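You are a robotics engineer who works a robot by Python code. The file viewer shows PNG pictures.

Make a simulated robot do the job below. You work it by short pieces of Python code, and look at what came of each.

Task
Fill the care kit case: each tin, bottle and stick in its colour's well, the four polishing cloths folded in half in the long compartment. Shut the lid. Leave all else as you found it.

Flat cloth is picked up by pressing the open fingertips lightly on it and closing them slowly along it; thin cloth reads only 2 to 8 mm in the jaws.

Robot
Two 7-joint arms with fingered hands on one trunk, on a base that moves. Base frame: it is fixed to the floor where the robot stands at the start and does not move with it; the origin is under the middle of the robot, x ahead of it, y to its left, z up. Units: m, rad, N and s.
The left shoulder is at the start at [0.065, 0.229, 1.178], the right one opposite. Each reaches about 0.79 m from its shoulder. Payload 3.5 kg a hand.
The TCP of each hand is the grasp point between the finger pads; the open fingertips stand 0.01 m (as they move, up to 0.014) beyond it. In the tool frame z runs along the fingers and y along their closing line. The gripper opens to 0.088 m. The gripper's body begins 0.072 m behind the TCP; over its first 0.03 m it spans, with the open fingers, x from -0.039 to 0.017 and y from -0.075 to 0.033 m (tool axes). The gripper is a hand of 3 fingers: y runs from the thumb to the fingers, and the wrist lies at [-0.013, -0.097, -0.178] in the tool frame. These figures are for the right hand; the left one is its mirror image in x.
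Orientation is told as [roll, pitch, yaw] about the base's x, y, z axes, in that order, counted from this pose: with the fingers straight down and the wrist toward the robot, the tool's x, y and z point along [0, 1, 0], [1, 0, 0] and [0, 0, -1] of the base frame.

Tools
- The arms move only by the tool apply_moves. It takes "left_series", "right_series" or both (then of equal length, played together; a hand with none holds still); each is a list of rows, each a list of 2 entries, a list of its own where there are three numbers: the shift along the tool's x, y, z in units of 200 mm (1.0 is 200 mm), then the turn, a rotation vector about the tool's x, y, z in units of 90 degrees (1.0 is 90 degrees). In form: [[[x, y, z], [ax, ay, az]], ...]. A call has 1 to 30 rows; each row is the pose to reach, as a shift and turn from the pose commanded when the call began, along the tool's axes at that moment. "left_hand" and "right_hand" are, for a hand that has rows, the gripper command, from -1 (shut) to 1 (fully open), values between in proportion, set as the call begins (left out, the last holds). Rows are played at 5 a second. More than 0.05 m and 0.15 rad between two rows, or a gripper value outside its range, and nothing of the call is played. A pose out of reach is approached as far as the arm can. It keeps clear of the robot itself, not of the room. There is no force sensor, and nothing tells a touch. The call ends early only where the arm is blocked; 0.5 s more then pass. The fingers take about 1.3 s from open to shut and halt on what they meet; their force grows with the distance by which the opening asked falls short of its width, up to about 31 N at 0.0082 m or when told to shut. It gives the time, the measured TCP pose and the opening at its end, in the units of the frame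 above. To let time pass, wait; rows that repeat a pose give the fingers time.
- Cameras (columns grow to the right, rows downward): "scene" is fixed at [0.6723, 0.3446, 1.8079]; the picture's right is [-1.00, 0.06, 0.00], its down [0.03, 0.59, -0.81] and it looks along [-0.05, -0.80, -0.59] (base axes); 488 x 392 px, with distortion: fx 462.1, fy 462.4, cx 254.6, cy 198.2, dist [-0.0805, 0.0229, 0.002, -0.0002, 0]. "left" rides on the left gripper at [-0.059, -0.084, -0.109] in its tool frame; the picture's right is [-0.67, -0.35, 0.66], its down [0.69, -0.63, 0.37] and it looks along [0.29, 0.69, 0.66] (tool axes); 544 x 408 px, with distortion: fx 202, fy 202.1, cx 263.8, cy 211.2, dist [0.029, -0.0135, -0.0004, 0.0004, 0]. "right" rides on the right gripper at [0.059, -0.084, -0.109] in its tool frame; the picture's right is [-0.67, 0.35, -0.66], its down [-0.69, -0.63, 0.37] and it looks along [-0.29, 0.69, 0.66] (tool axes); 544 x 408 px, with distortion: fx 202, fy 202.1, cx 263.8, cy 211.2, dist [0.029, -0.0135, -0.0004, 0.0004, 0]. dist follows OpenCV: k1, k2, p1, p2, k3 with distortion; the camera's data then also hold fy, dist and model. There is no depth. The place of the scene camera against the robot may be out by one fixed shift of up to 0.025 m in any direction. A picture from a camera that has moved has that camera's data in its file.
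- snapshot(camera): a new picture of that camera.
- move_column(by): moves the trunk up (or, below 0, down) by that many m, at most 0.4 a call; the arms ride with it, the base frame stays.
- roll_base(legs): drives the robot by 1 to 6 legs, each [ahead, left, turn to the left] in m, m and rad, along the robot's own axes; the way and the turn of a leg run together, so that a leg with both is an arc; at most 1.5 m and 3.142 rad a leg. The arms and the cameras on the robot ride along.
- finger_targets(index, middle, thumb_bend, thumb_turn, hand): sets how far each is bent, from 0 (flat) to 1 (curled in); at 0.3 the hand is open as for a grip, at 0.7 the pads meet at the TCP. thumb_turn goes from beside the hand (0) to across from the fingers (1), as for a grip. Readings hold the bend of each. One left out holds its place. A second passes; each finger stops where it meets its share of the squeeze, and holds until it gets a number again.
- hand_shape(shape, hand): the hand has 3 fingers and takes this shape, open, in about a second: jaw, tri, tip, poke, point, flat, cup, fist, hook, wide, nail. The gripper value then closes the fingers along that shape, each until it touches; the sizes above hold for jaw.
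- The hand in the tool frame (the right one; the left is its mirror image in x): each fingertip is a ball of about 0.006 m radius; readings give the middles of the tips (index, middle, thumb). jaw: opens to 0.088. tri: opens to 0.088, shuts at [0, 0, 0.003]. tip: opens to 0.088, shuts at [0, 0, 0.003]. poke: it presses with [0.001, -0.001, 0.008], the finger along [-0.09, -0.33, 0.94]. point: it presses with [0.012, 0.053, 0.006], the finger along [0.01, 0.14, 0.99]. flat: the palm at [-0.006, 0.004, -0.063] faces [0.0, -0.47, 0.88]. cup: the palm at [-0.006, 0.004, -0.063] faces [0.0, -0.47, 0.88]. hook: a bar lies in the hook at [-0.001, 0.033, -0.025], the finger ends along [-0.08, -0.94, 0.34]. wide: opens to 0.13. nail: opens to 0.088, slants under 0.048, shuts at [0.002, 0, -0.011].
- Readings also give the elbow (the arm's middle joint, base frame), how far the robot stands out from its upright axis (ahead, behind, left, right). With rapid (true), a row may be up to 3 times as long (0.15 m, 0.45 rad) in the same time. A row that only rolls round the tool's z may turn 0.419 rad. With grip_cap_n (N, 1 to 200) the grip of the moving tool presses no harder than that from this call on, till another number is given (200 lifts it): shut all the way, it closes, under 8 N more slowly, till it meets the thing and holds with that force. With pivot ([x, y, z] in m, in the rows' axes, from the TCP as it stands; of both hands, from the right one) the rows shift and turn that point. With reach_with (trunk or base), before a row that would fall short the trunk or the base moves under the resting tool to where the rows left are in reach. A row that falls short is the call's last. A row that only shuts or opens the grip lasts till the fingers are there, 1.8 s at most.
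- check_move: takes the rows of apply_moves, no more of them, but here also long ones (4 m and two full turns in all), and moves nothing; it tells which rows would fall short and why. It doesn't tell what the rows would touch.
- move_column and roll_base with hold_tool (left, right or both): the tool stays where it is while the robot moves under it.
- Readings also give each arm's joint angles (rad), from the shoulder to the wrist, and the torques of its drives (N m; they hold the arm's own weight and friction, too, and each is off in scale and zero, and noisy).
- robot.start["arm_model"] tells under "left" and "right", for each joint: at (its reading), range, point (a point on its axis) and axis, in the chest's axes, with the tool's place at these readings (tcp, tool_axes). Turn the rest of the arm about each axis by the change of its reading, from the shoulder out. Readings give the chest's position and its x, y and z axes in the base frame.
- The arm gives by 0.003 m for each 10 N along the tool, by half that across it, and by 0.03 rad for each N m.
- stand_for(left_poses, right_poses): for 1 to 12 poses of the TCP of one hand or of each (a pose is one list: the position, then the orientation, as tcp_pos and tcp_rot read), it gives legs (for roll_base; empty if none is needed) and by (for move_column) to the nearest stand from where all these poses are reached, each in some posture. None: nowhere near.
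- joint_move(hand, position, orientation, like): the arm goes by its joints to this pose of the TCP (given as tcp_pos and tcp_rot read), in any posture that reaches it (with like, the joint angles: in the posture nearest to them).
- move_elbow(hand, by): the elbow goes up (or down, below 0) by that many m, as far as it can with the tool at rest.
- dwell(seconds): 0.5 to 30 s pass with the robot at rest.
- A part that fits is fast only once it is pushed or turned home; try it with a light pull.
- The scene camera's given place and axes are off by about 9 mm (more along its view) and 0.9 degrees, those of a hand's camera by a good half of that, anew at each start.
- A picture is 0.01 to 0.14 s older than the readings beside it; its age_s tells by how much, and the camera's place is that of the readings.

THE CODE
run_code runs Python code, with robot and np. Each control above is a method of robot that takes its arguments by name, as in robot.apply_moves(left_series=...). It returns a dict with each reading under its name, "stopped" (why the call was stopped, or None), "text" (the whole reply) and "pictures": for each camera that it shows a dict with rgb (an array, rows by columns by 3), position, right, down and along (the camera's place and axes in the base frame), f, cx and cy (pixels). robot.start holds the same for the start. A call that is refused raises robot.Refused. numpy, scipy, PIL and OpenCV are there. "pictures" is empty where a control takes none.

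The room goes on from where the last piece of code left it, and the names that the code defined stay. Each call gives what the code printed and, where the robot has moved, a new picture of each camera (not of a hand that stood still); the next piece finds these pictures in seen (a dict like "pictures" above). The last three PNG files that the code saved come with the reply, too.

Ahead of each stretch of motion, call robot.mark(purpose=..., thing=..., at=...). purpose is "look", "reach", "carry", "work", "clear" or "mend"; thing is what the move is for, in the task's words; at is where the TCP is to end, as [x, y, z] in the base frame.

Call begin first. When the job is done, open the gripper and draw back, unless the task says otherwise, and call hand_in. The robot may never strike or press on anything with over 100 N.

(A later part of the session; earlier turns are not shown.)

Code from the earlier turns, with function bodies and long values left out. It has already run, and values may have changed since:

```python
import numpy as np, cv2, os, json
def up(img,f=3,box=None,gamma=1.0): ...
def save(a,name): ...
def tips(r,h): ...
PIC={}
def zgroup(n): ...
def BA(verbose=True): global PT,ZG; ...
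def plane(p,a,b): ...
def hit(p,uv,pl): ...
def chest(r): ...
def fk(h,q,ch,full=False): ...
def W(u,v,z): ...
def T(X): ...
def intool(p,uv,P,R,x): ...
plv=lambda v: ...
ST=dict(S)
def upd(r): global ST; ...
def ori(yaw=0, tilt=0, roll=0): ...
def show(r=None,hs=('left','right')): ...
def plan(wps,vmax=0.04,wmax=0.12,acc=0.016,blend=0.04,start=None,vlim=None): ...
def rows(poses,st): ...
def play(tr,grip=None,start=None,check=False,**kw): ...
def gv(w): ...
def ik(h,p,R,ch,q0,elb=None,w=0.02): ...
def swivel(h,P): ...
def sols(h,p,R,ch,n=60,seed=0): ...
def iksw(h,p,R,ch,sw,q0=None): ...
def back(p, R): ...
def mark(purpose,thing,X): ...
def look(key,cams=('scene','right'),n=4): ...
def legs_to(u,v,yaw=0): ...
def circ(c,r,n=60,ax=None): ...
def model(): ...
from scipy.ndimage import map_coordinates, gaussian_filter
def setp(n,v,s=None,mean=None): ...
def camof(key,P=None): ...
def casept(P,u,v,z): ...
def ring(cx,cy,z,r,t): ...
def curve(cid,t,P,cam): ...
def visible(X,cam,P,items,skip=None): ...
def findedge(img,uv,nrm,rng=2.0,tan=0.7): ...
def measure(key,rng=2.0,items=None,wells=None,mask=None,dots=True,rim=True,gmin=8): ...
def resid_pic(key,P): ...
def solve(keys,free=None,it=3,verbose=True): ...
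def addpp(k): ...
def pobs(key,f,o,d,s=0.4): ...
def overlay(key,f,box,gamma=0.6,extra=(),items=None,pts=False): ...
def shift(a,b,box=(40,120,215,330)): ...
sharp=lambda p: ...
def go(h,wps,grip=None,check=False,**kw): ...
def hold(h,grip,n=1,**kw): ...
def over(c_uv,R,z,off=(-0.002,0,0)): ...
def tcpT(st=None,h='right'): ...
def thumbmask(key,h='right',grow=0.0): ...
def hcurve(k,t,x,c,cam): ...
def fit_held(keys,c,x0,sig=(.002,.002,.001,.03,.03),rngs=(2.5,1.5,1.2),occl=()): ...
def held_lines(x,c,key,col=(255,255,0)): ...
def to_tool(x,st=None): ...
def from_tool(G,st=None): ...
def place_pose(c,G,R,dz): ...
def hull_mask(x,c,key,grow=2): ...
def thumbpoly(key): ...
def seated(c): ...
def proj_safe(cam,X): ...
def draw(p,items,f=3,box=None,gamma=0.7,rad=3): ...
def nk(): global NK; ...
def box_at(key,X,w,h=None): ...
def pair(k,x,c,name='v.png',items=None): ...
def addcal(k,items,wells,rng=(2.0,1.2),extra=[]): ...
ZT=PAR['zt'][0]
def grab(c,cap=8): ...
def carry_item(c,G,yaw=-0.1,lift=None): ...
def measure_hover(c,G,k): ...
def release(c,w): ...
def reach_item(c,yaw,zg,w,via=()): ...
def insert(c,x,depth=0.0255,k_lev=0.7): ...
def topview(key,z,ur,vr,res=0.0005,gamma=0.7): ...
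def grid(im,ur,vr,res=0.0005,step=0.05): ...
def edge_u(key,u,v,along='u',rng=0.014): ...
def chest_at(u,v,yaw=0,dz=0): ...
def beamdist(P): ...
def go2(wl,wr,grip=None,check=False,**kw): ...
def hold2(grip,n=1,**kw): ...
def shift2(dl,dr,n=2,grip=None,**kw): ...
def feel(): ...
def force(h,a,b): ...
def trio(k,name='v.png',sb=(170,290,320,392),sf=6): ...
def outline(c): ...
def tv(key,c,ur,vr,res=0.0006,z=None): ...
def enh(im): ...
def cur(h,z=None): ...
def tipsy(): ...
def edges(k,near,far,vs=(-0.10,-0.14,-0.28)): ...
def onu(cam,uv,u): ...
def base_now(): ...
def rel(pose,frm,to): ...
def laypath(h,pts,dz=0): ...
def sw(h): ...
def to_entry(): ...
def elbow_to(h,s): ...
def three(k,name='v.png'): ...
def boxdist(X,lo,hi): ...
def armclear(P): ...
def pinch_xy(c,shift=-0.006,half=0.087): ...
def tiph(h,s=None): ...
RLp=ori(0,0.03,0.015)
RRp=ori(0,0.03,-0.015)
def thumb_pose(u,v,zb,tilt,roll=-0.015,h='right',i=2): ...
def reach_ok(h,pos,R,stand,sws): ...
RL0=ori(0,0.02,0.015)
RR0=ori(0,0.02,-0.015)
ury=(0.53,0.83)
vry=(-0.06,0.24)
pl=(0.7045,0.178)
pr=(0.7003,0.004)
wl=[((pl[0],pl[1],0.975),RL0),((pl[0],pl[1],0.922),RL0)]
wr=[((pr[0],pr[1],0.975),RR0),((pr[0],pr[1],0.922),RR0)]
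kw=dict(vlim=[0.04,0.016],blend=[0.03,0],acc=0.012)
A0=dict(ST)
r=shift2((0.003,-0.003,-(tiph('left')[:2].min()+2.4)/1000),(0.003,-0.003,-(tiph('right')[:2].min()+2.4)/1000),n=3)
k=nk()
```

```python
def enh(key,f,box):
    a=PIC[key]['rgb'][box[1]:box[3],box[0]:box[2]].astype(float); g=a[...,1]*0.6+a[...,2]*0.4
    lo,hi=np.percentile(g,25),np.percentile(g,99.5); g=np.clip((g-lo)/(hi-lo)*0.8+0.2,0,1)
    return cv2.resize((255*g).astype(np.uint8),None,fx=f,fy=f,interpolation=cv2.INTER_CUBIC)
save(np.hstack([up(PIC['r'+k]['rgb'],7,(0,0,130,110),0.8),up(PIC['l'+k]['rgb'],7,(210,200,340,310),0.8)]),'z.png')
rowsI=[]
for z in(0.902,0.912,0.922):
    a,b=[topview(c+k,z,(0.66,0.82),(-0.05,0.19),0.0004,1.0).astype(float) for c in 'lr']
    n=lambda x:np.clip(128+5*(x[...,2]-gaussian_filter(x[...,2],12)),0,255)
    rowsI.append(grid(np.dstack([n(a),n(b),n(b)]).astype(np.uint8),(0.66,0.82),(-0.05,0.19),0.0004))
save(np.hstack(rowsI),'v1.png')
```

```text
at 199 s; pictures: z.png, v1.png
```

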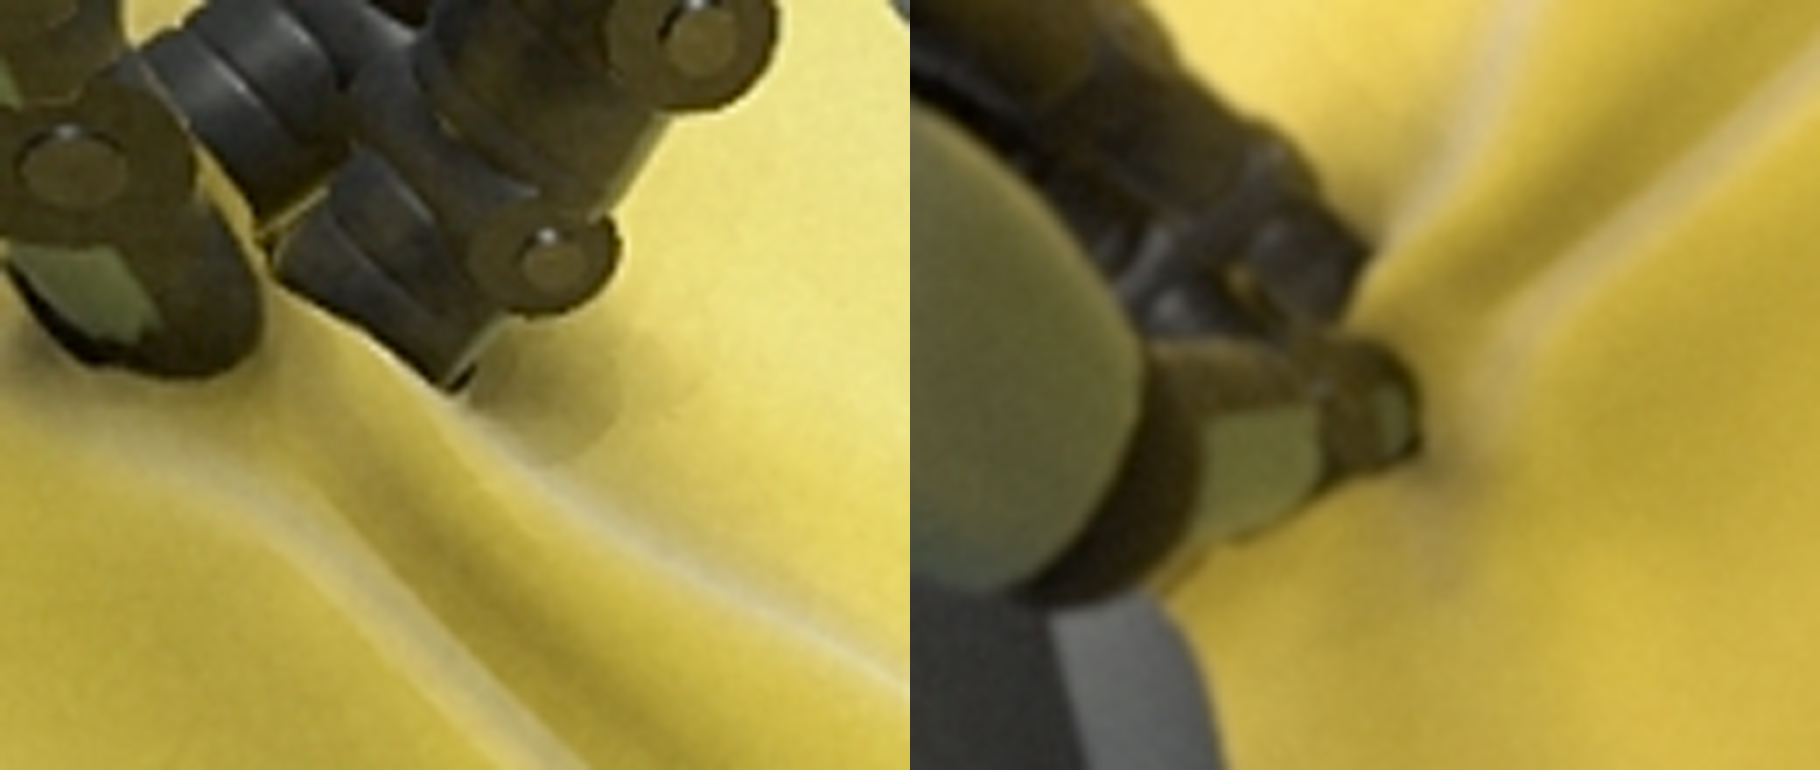

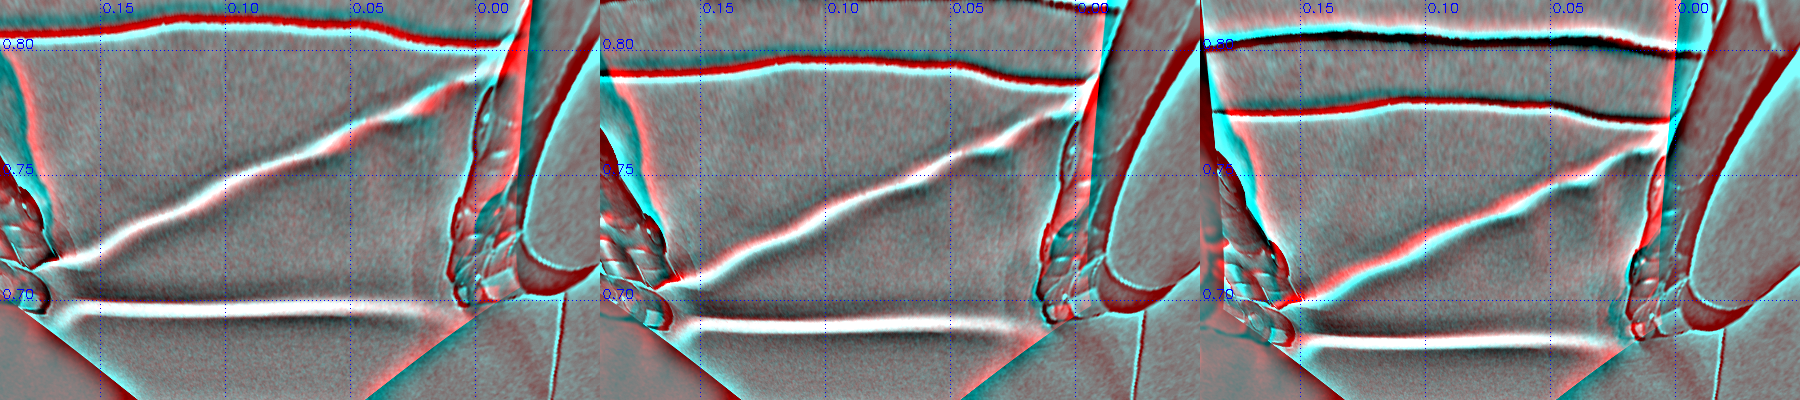

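```python
mark('mend','yellow cloth',W(0.716,0.001,0.91))
r=shift2((0,0,0.012),(0.004,0,0.016),n=3)
upd(robot.finger_targets(thumb_bend=0.3,hand='right')); print(tipsy(),tiph('left'),tiph('right'))
k=nk(); look(k,('scene','right','left'),n=2); three(k,'z.png'); print(k)
save(np.hstack([tv(c+k,'yellow',ury,vry,0.0005) for c in 'lr']),'v1.png')
save(np.hstack([up(PIC['r'+k]['rgb'],7,(0,0,130,110),0.8),up(PIC['l'+k]['rgb'],7,(210,200,340,310),0.8)]),'z2.png')
edges(k,0.59,0.80,vs=(0.2,0.178,0.14,0.09,0.04,0.004,-0.02))
```

```text
l [ 9.8  6.8 -1.9] z[4.2 3.8 1.1] tcp[0.7073 0.9198] | r [  7.    6.9 -48.8] z[2.7 3.2 0.6] tcp[0.7071 0.9247] [ 8.7  9.3 11.6] [15.  14.7 16.1]
71
0.2 {'l': [nan, nan], 'r': [nan, 0.8048], 's': [nan, nan]}
0.178 {'l': [nan, 0.8082], 'r': [nan, 0.805], 's': [nan, nan]}
0.14 {'l': [nan, nan], 'r': [nan, 0.8078], 's': [nan, nan]}
0.09 {'l': [nan, nan], 'r': [nan, nan], 's': [nan, nan]}
0.04 {'l': [nan, nan], 'r': [nan, 0.808], 's': [nan, nan]}
0.004 {'l': [nan, 0.8038], 'r': [nan, 0.8018], 's': [nan, nan]}
-0.02 {'l': [nan, 0.804], 'r': [nan, nan], 's': [nan, nan]}
at 201 s; pictures: scene, right, left, z.png, v1.png, z2.png
```

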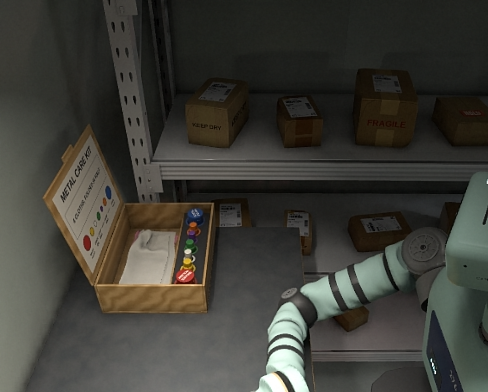

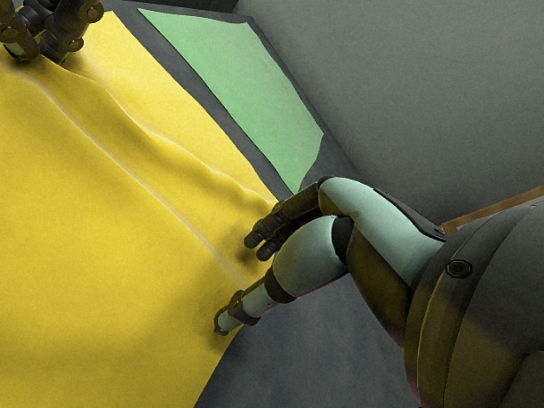

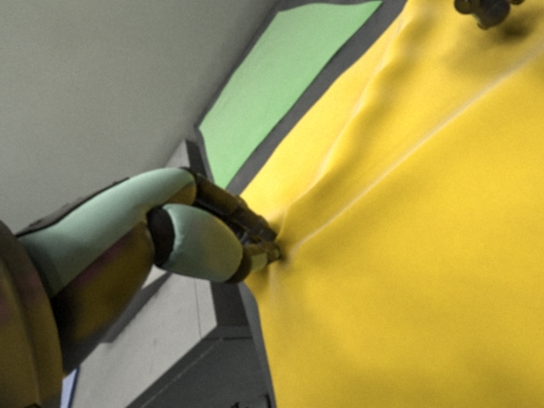

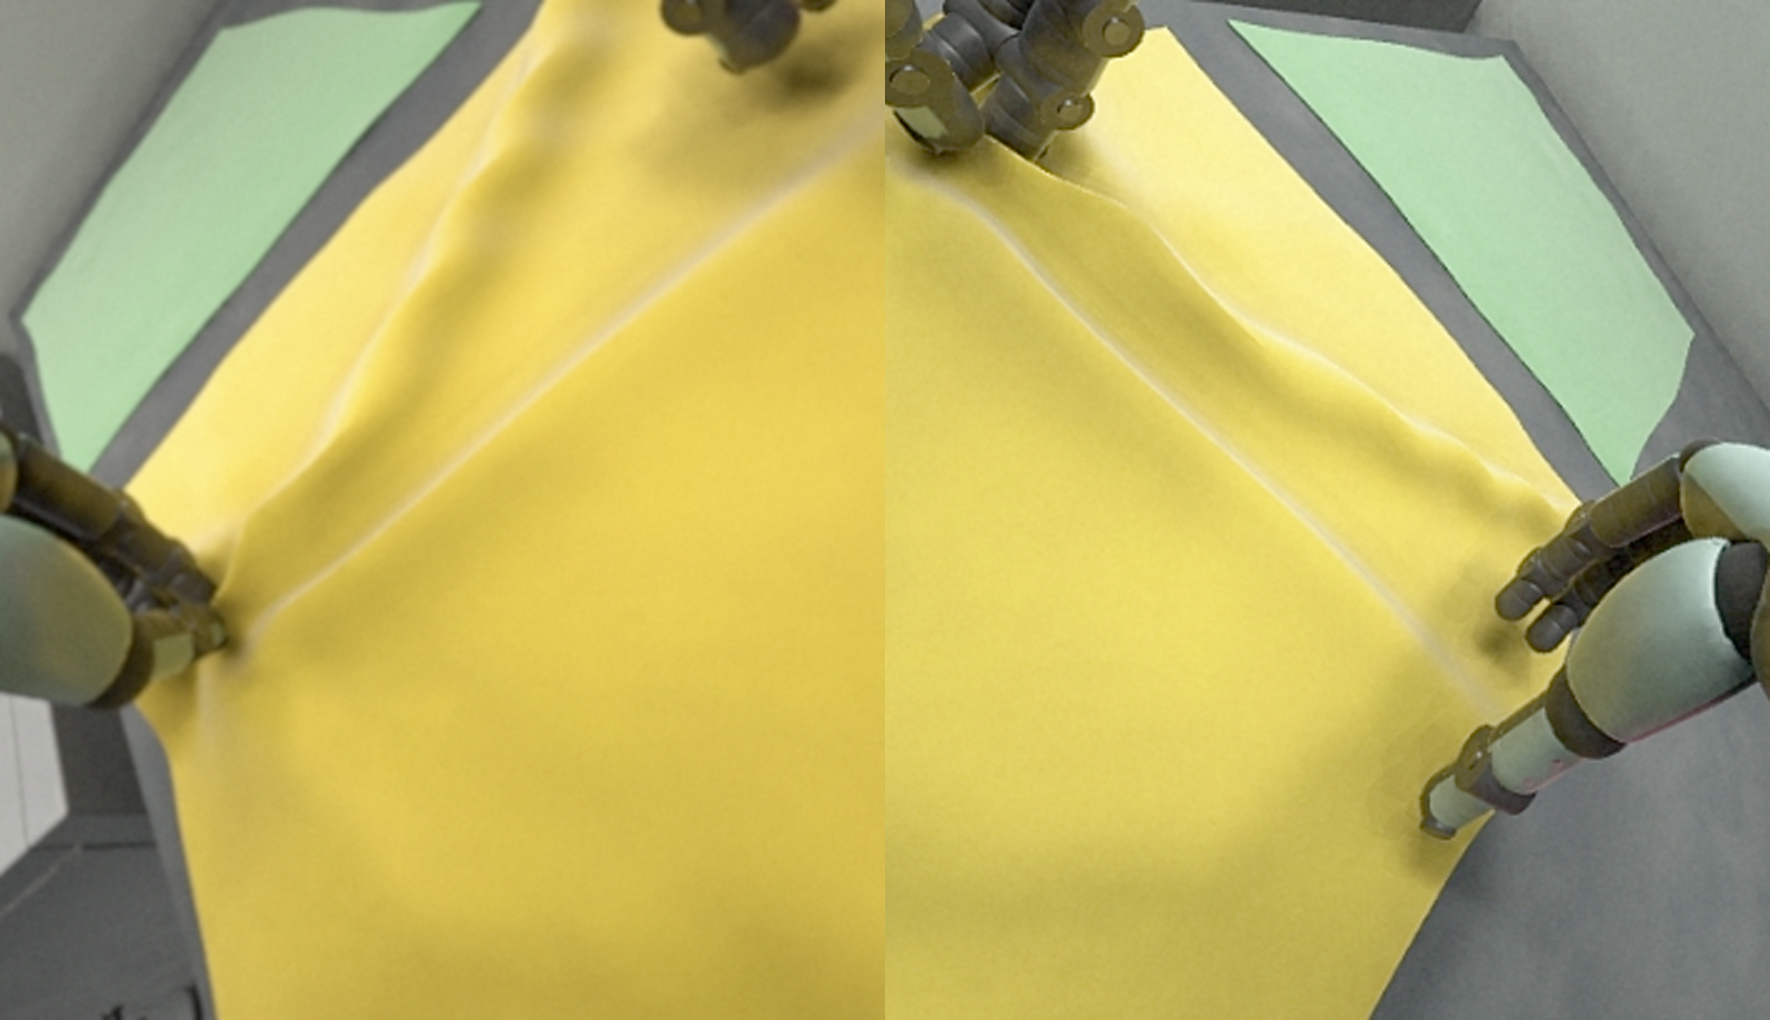

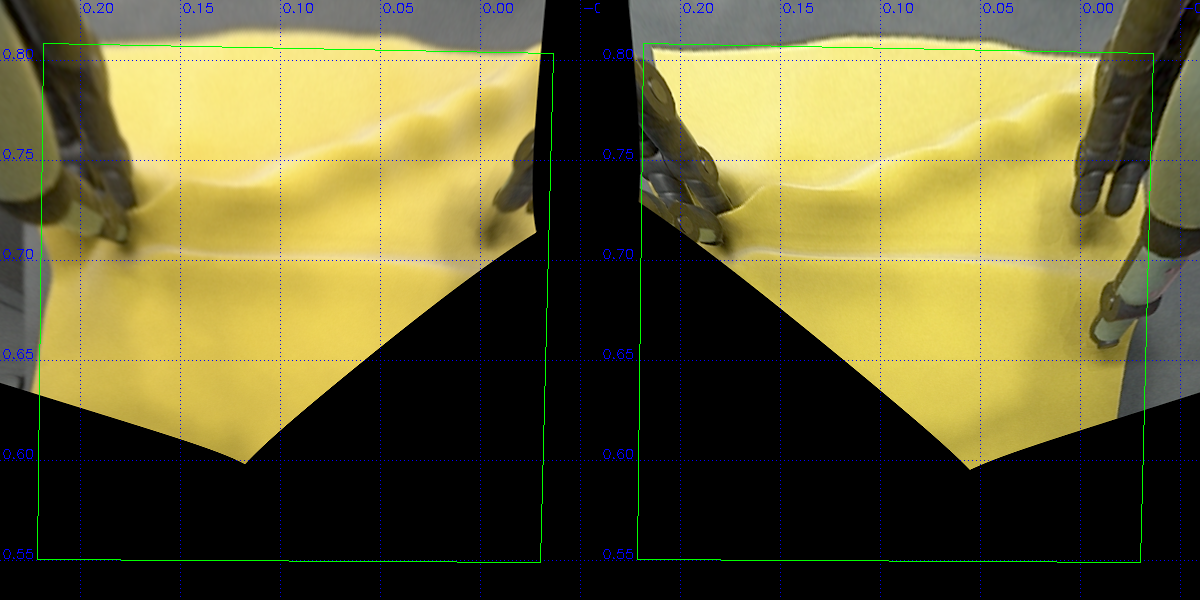

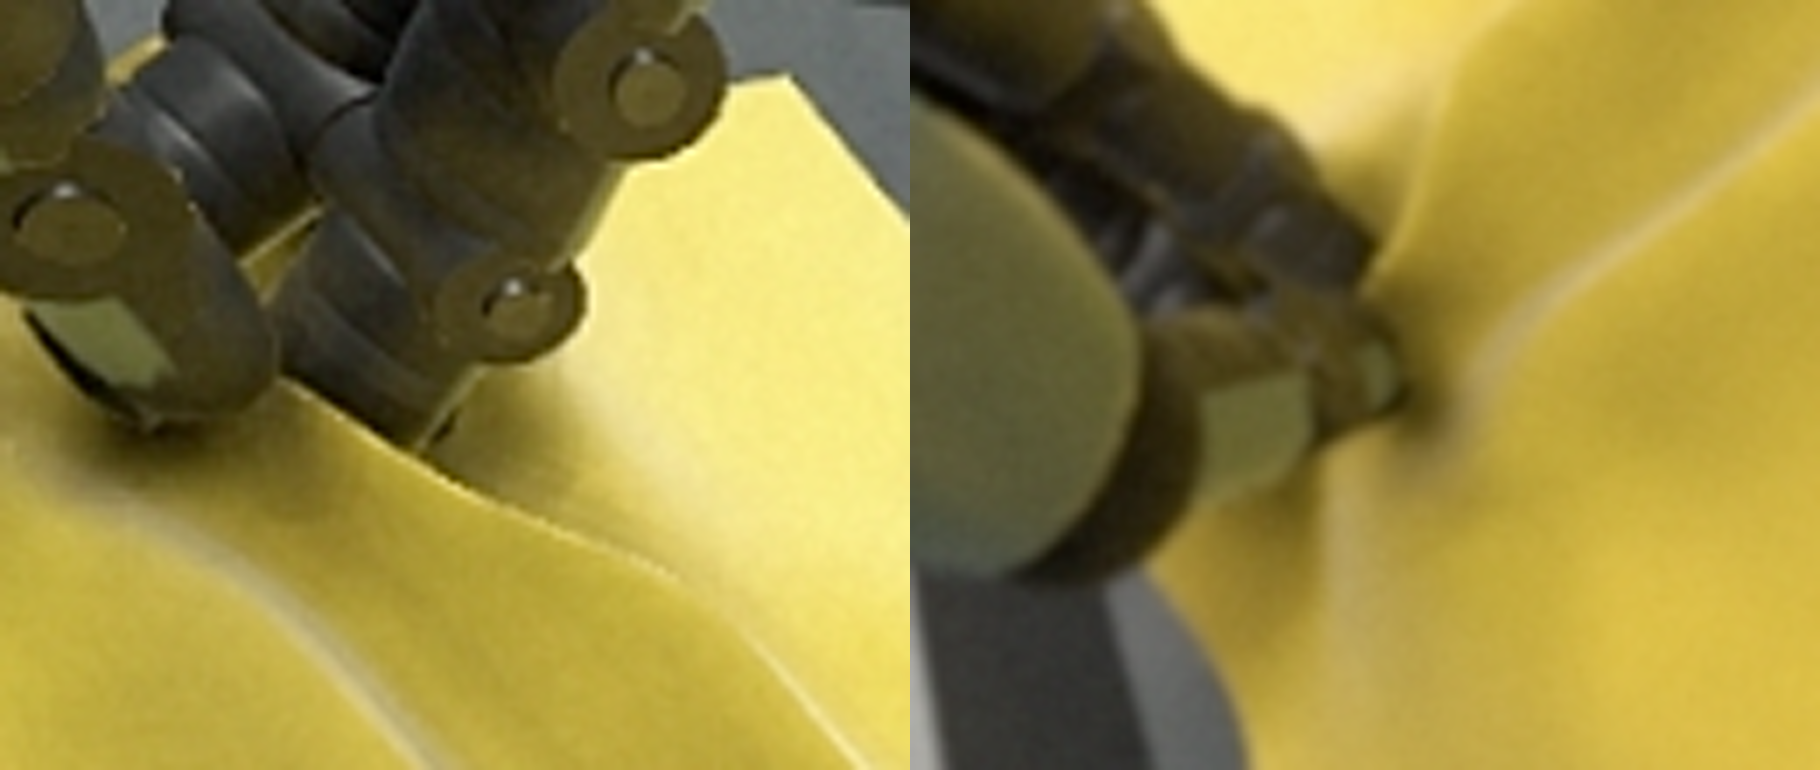

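```python
upd(robot.finger_targets(thumb_bend=0.3,hand='left')); print(tipsy(),tiph('left'),tiph('right'))
k=nk(); look(k,('right','left'),n=2); three(k,'z.png'); print(k)
save(np.hstack([tv(c+k,'yellow',ury,vry,0.0005) for c in 'lr']),'v1.png')
```

```text
l [  7.3   6.8 -44.9] z[3.4 3.8 1.6] tcp[0.7074 0.9198] | r [  7.    6.9 -49.9] z[2.7 3.2 1.1] tcp[0.7072 0.9246] [ 9.4  9.3 10.3] [14.9 14.6 15.5]
72
at 202 s; pictures: scene, left, z.png, v1.png
```

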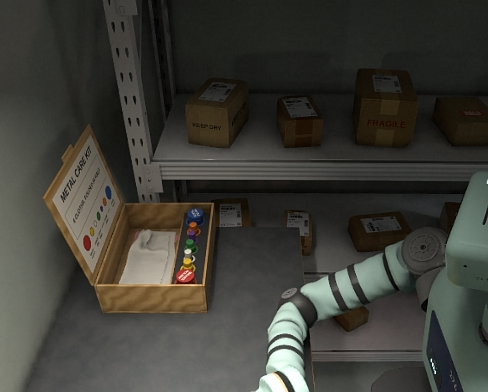

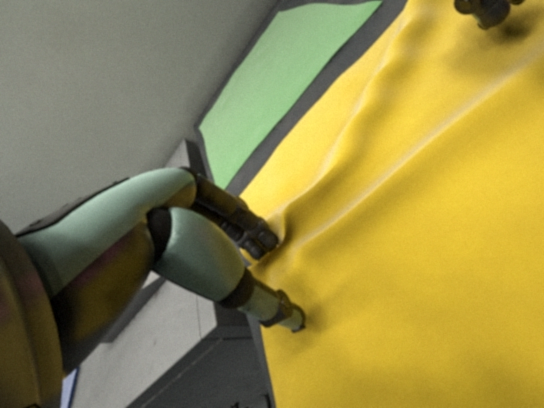

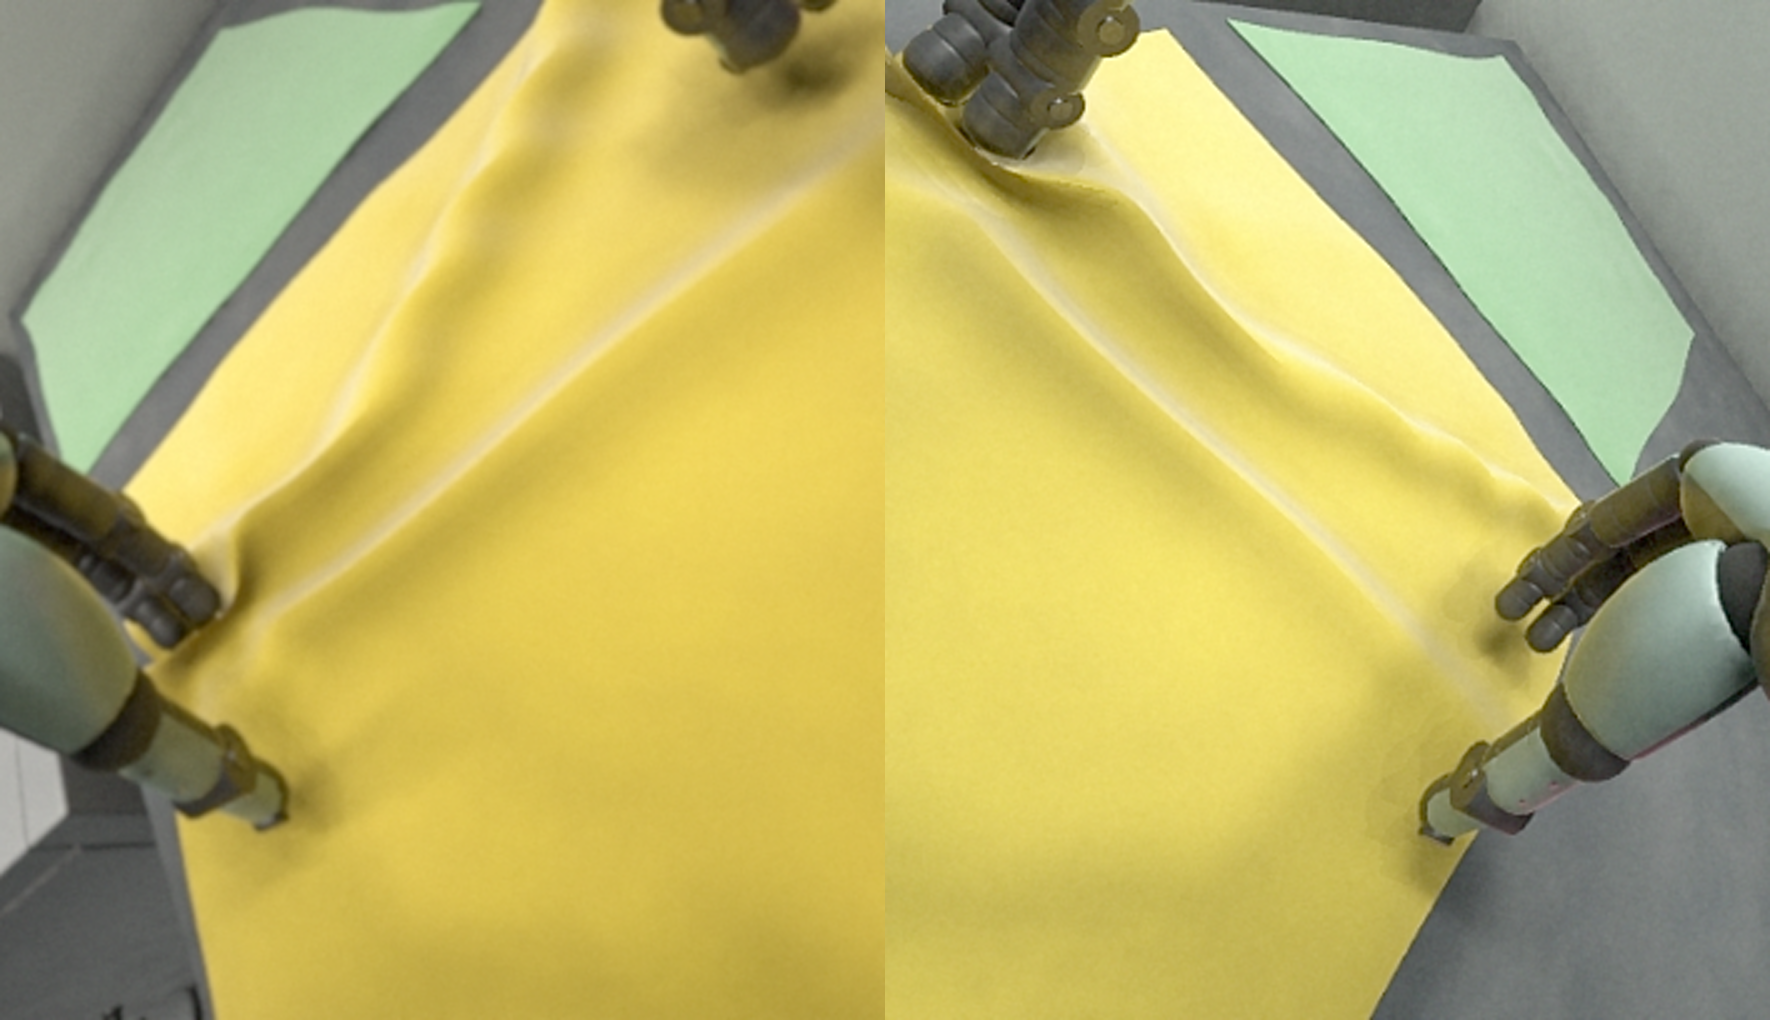

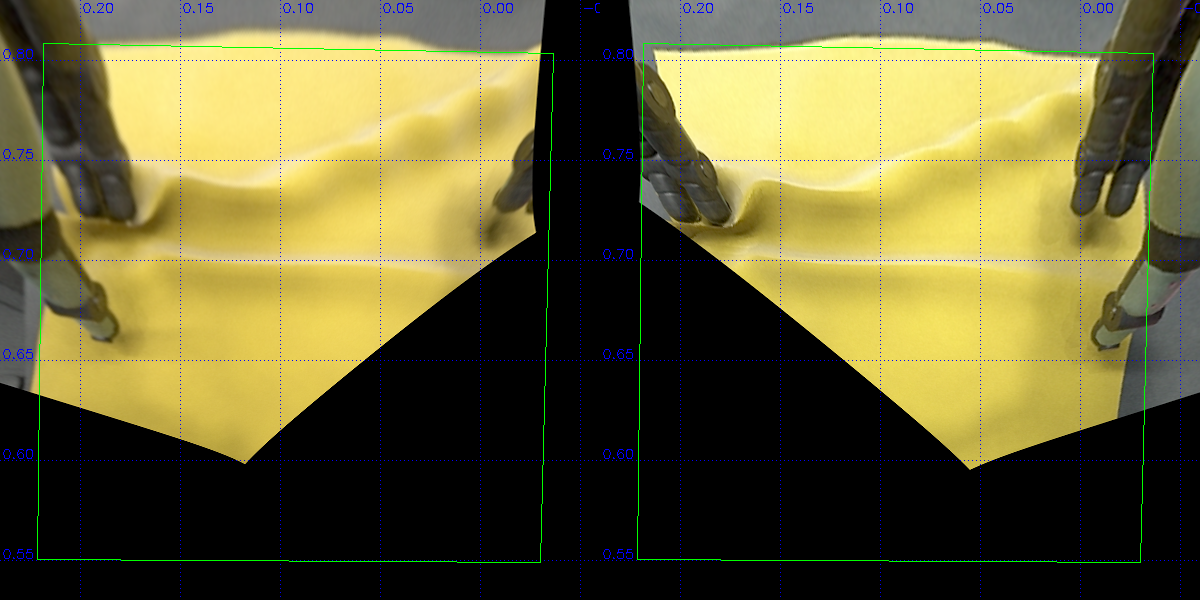

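```python
A0=dict(ST)
def press_pose(h,u,v,tilt,depth):
    R=ori(0,tilt,0.015 if h=='left' else -0.015); ft=np.array(ST[h+'_fingertips'])[:2]
    low=(ft@R.T)[:,2].min()-0.006
    return (u,v,ZT-depth-low),R
a=press_pose('left',0.720,0.176,0.008,0.0033); b=press_pose('right',0.719,0.004,0.005,0.0033); print(a[0],b[0])
wl=[((0.720,0.176,0.9215),a[1]),a]; wr=[((0.719,0.004,0.9215),b[1]),b]
r=go2(wl,wr,vlim=[0.008,0.005],acc=0.006,blend=0.003)
print(tipsy(),tiph('left'),tiph('right')); print('F',force('left',A0,ST),force('right',A0,ST))
k=nk(); look(k,('right','left'),n=2); three(k,'z.png'); print(k)
save(np.hstack([tv(c+k,'yellow',ury,vry,0.0005) for c in 'lr']),'v1.png')
```

```text
(0.72, 0.176, np.float64(0.9073480411216175)) (0.719, 0.004, np.float64(0.9067620872662125))
l [  7.3   6.8 -49.8] z[3.4 3.1 1.2] tcp[0.7202 0.9104] | r [  7.    6.2 -49.9] z[2.7 3.5 1.1] tcp[0.7192 0.9102] [0.  0.5 1.4] [ 0.4 -0.1  1.7]
F [0.9599 1.0316 8.3314] [3.1561 2.4505 7.081 ]
73
at 203 s; pictures: scene, right, left, z.png, v1.png
```

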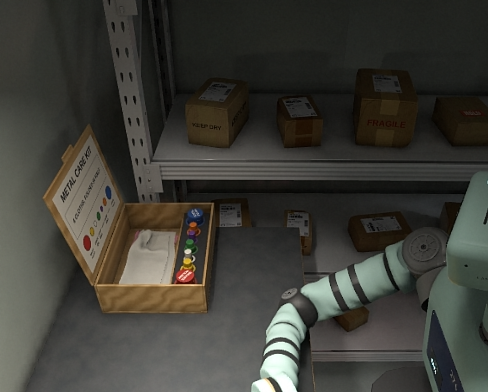

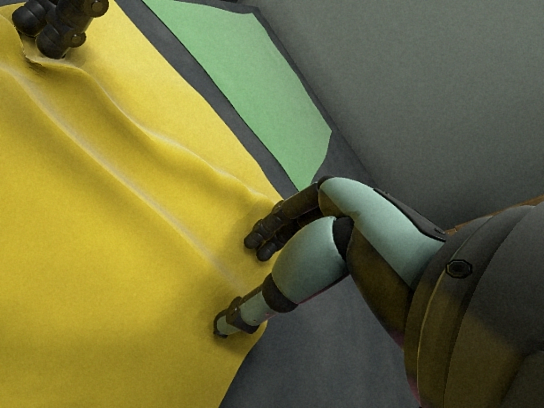

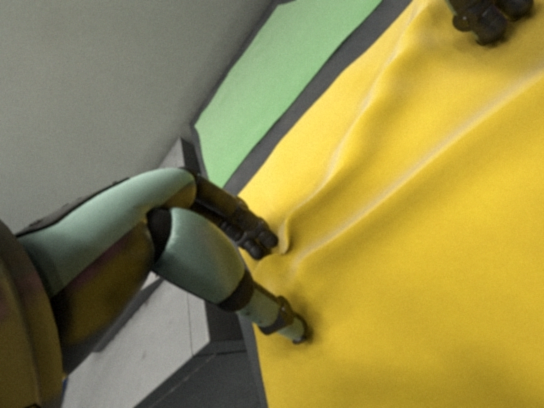

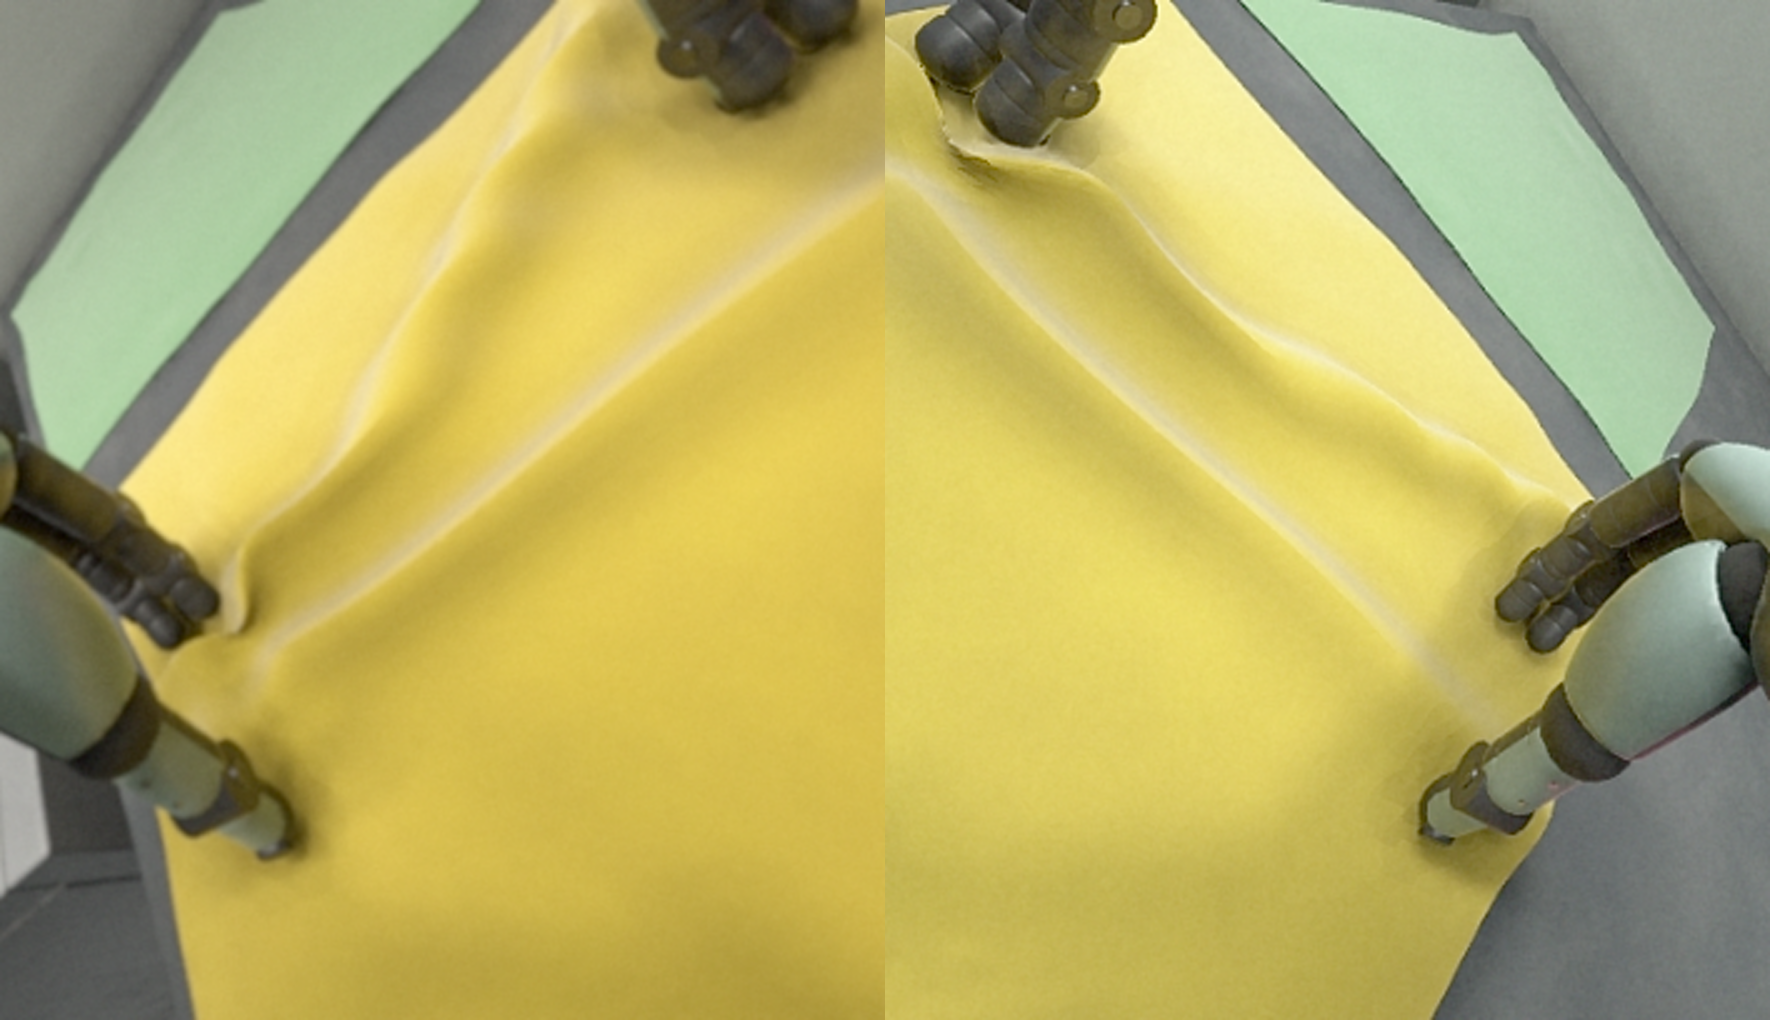

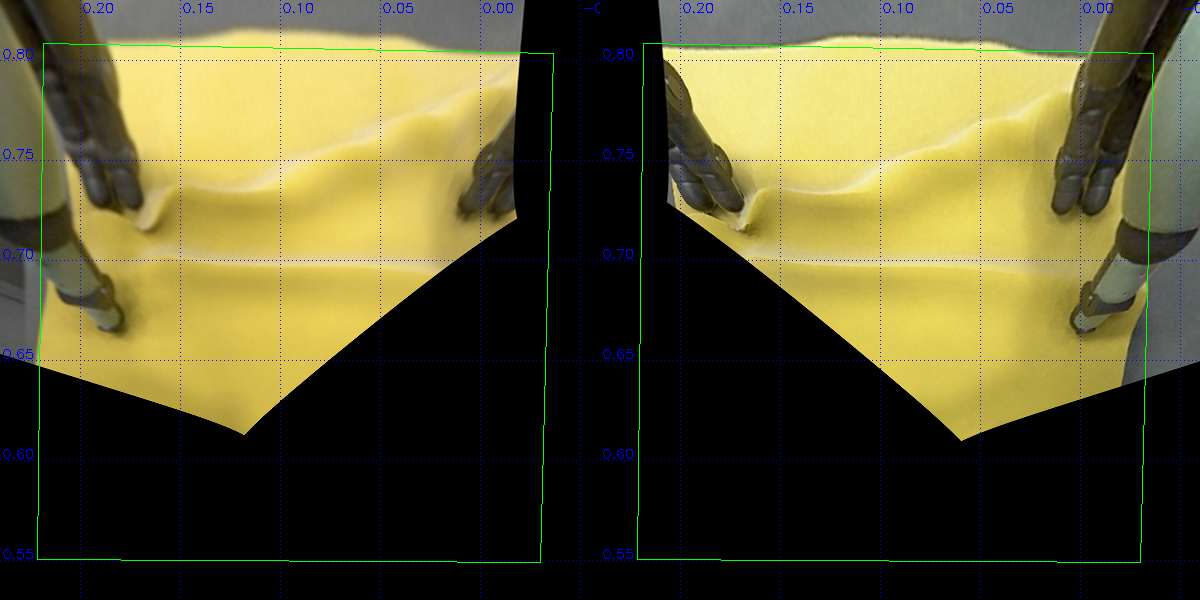

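```python
upd(robot.finger_targets(thumb_bend=0.76,hand='right')); print(tipsy(),tiph('left'),tiph('right'))
upd(robot.finger_targets(thumb_bend=0.76,hand='left')); print(tipsy(),tiph('left'),tiph('right'))
k=nk(); look(k,('right','left'),n=2); three(k,'z.png'); print(k)
save(np.hstack([tv(c+k,'yellow',ury,vry,0.0005) for c in 'lr']),'v1.png')
```

```text
l [  6.1   6.8 -49.8] z[2.4 3.1 1.2] tcp[0.7201 0.9103] | r [ 7.   7.1 -7.4] z[2.7 2.9 2. ] tcp[0.7176 0.9103] [0.9 0.4 1.4] [0.5 0.5 1.2]
l [ 7.7  6.8 -7. ] z[3.9 2.8 1.9] tcp[0.7188 0.9108] | r [ 7.   7.1 -5.5] z[2.7 2.9 1.6] tcp[0.7174 0.9103] [-0.1  1.1  1.8] [0.5 0.5 1.6]
74
at 206 s; pictures: scene, right, left, z.png, v1.png
```

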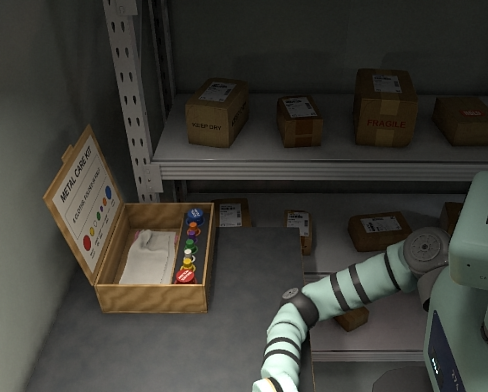

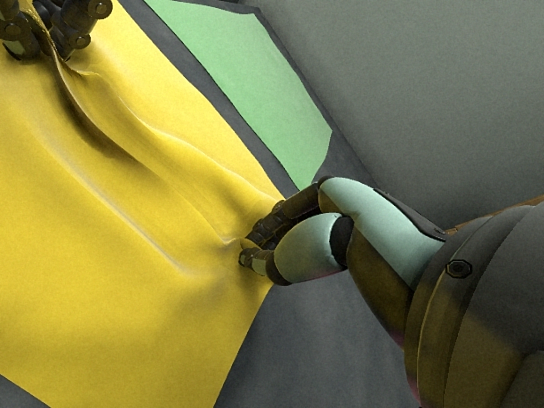

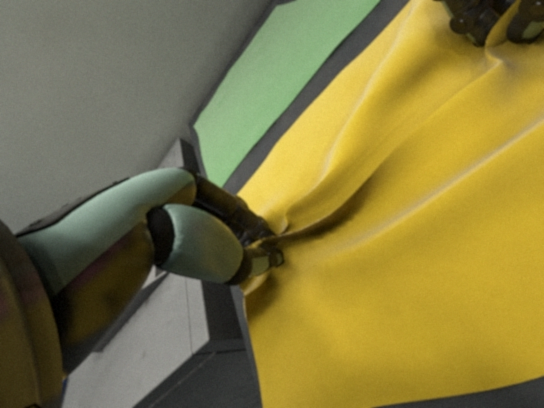

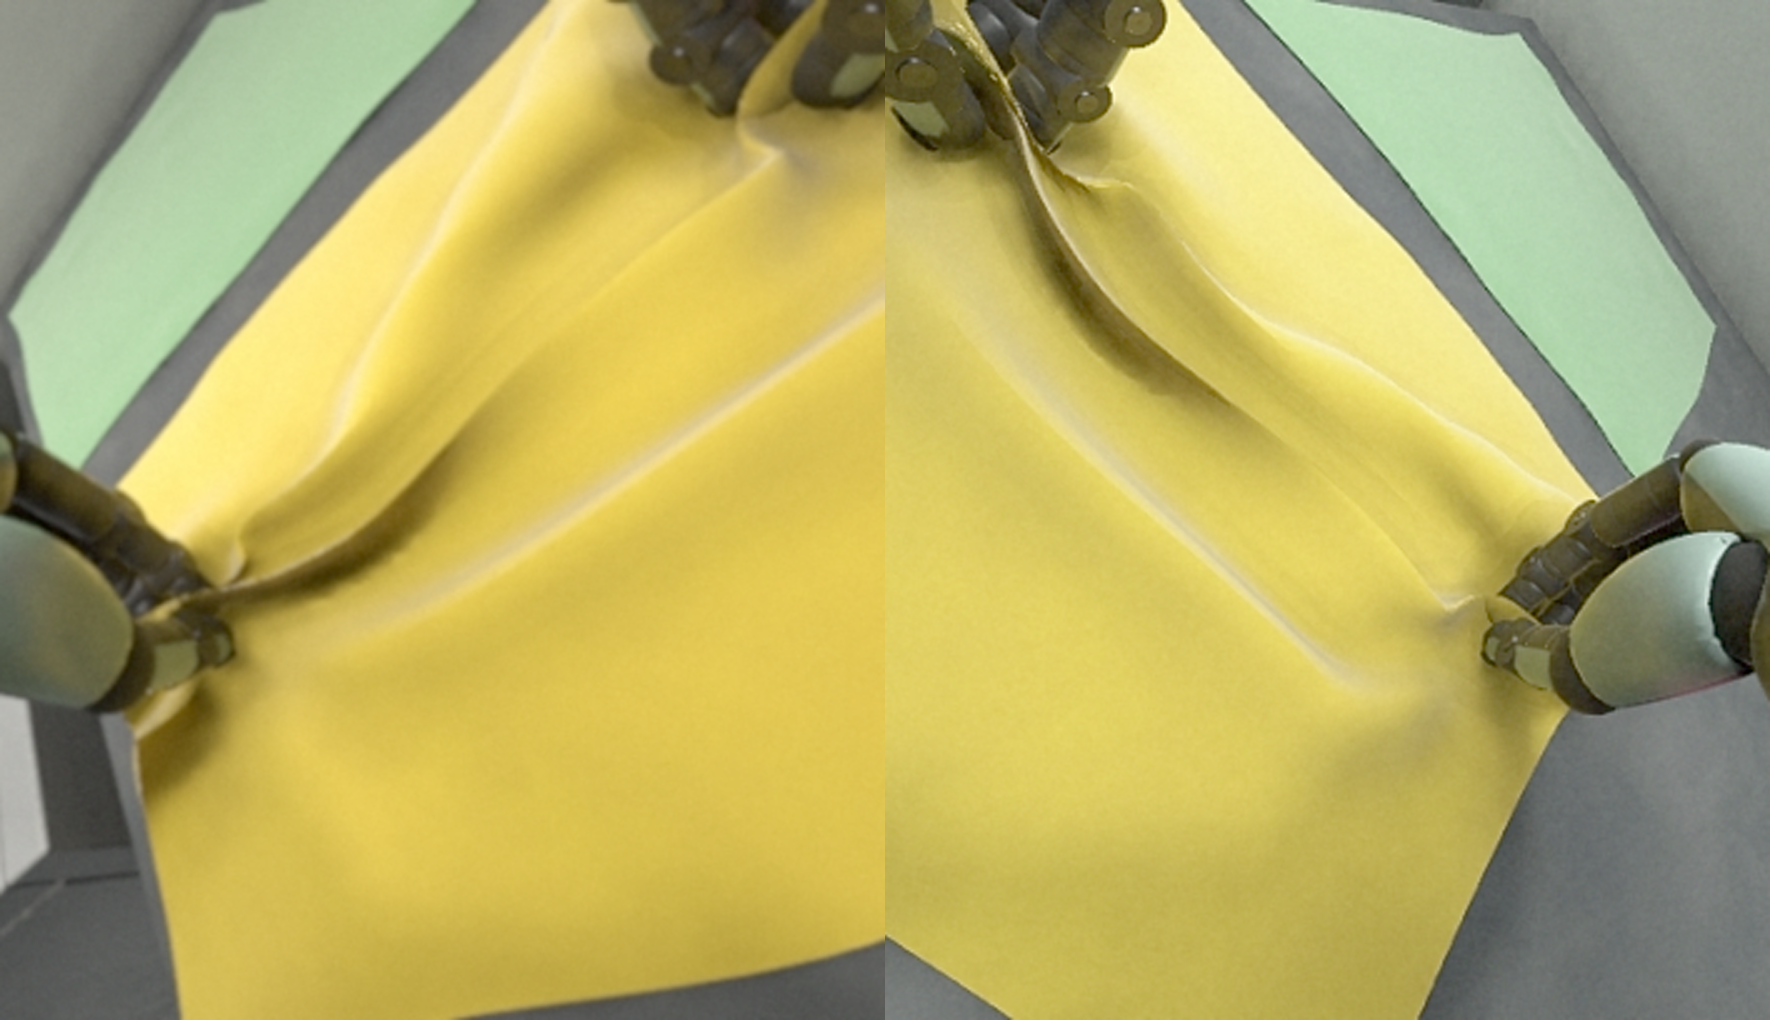

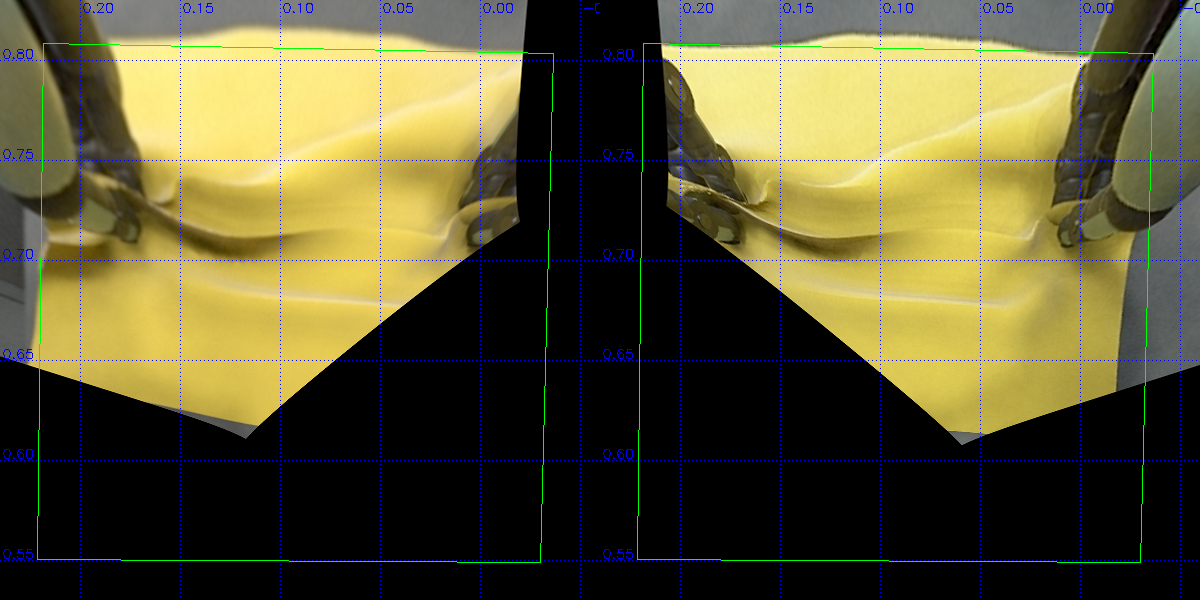

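```python
mark('carry','yellow cloth',W(0.73,0.088,1.06))
wl=[((0.719,0.1765,0.94),RL0),((0.72,0.178,1.047),RLp)]; wr=[((0.718,0.003,0.945),RR0),((0.72,0.002,1.06),RRp)]
r=go2(wl,wr,vlim=[0.012,0.025],acc=0.008,blend=0.01); print(tipsy(),sw('left'),sw('right'))
k=nk(); look(k,('scene','right','left'),n=2); three(k,'z.png'); print(k)
```

```text
l [11.   8.5 -3.2] z[3.4 3.9 0.5] tcp[0.7215 1.0439] | r [ 9.8  7.1 -2.3] z[4.  2.9 0.9] tcp[0.7221 1.0568] 84 71
75
at 209 s; pictures: scene, right, left, z.png
```

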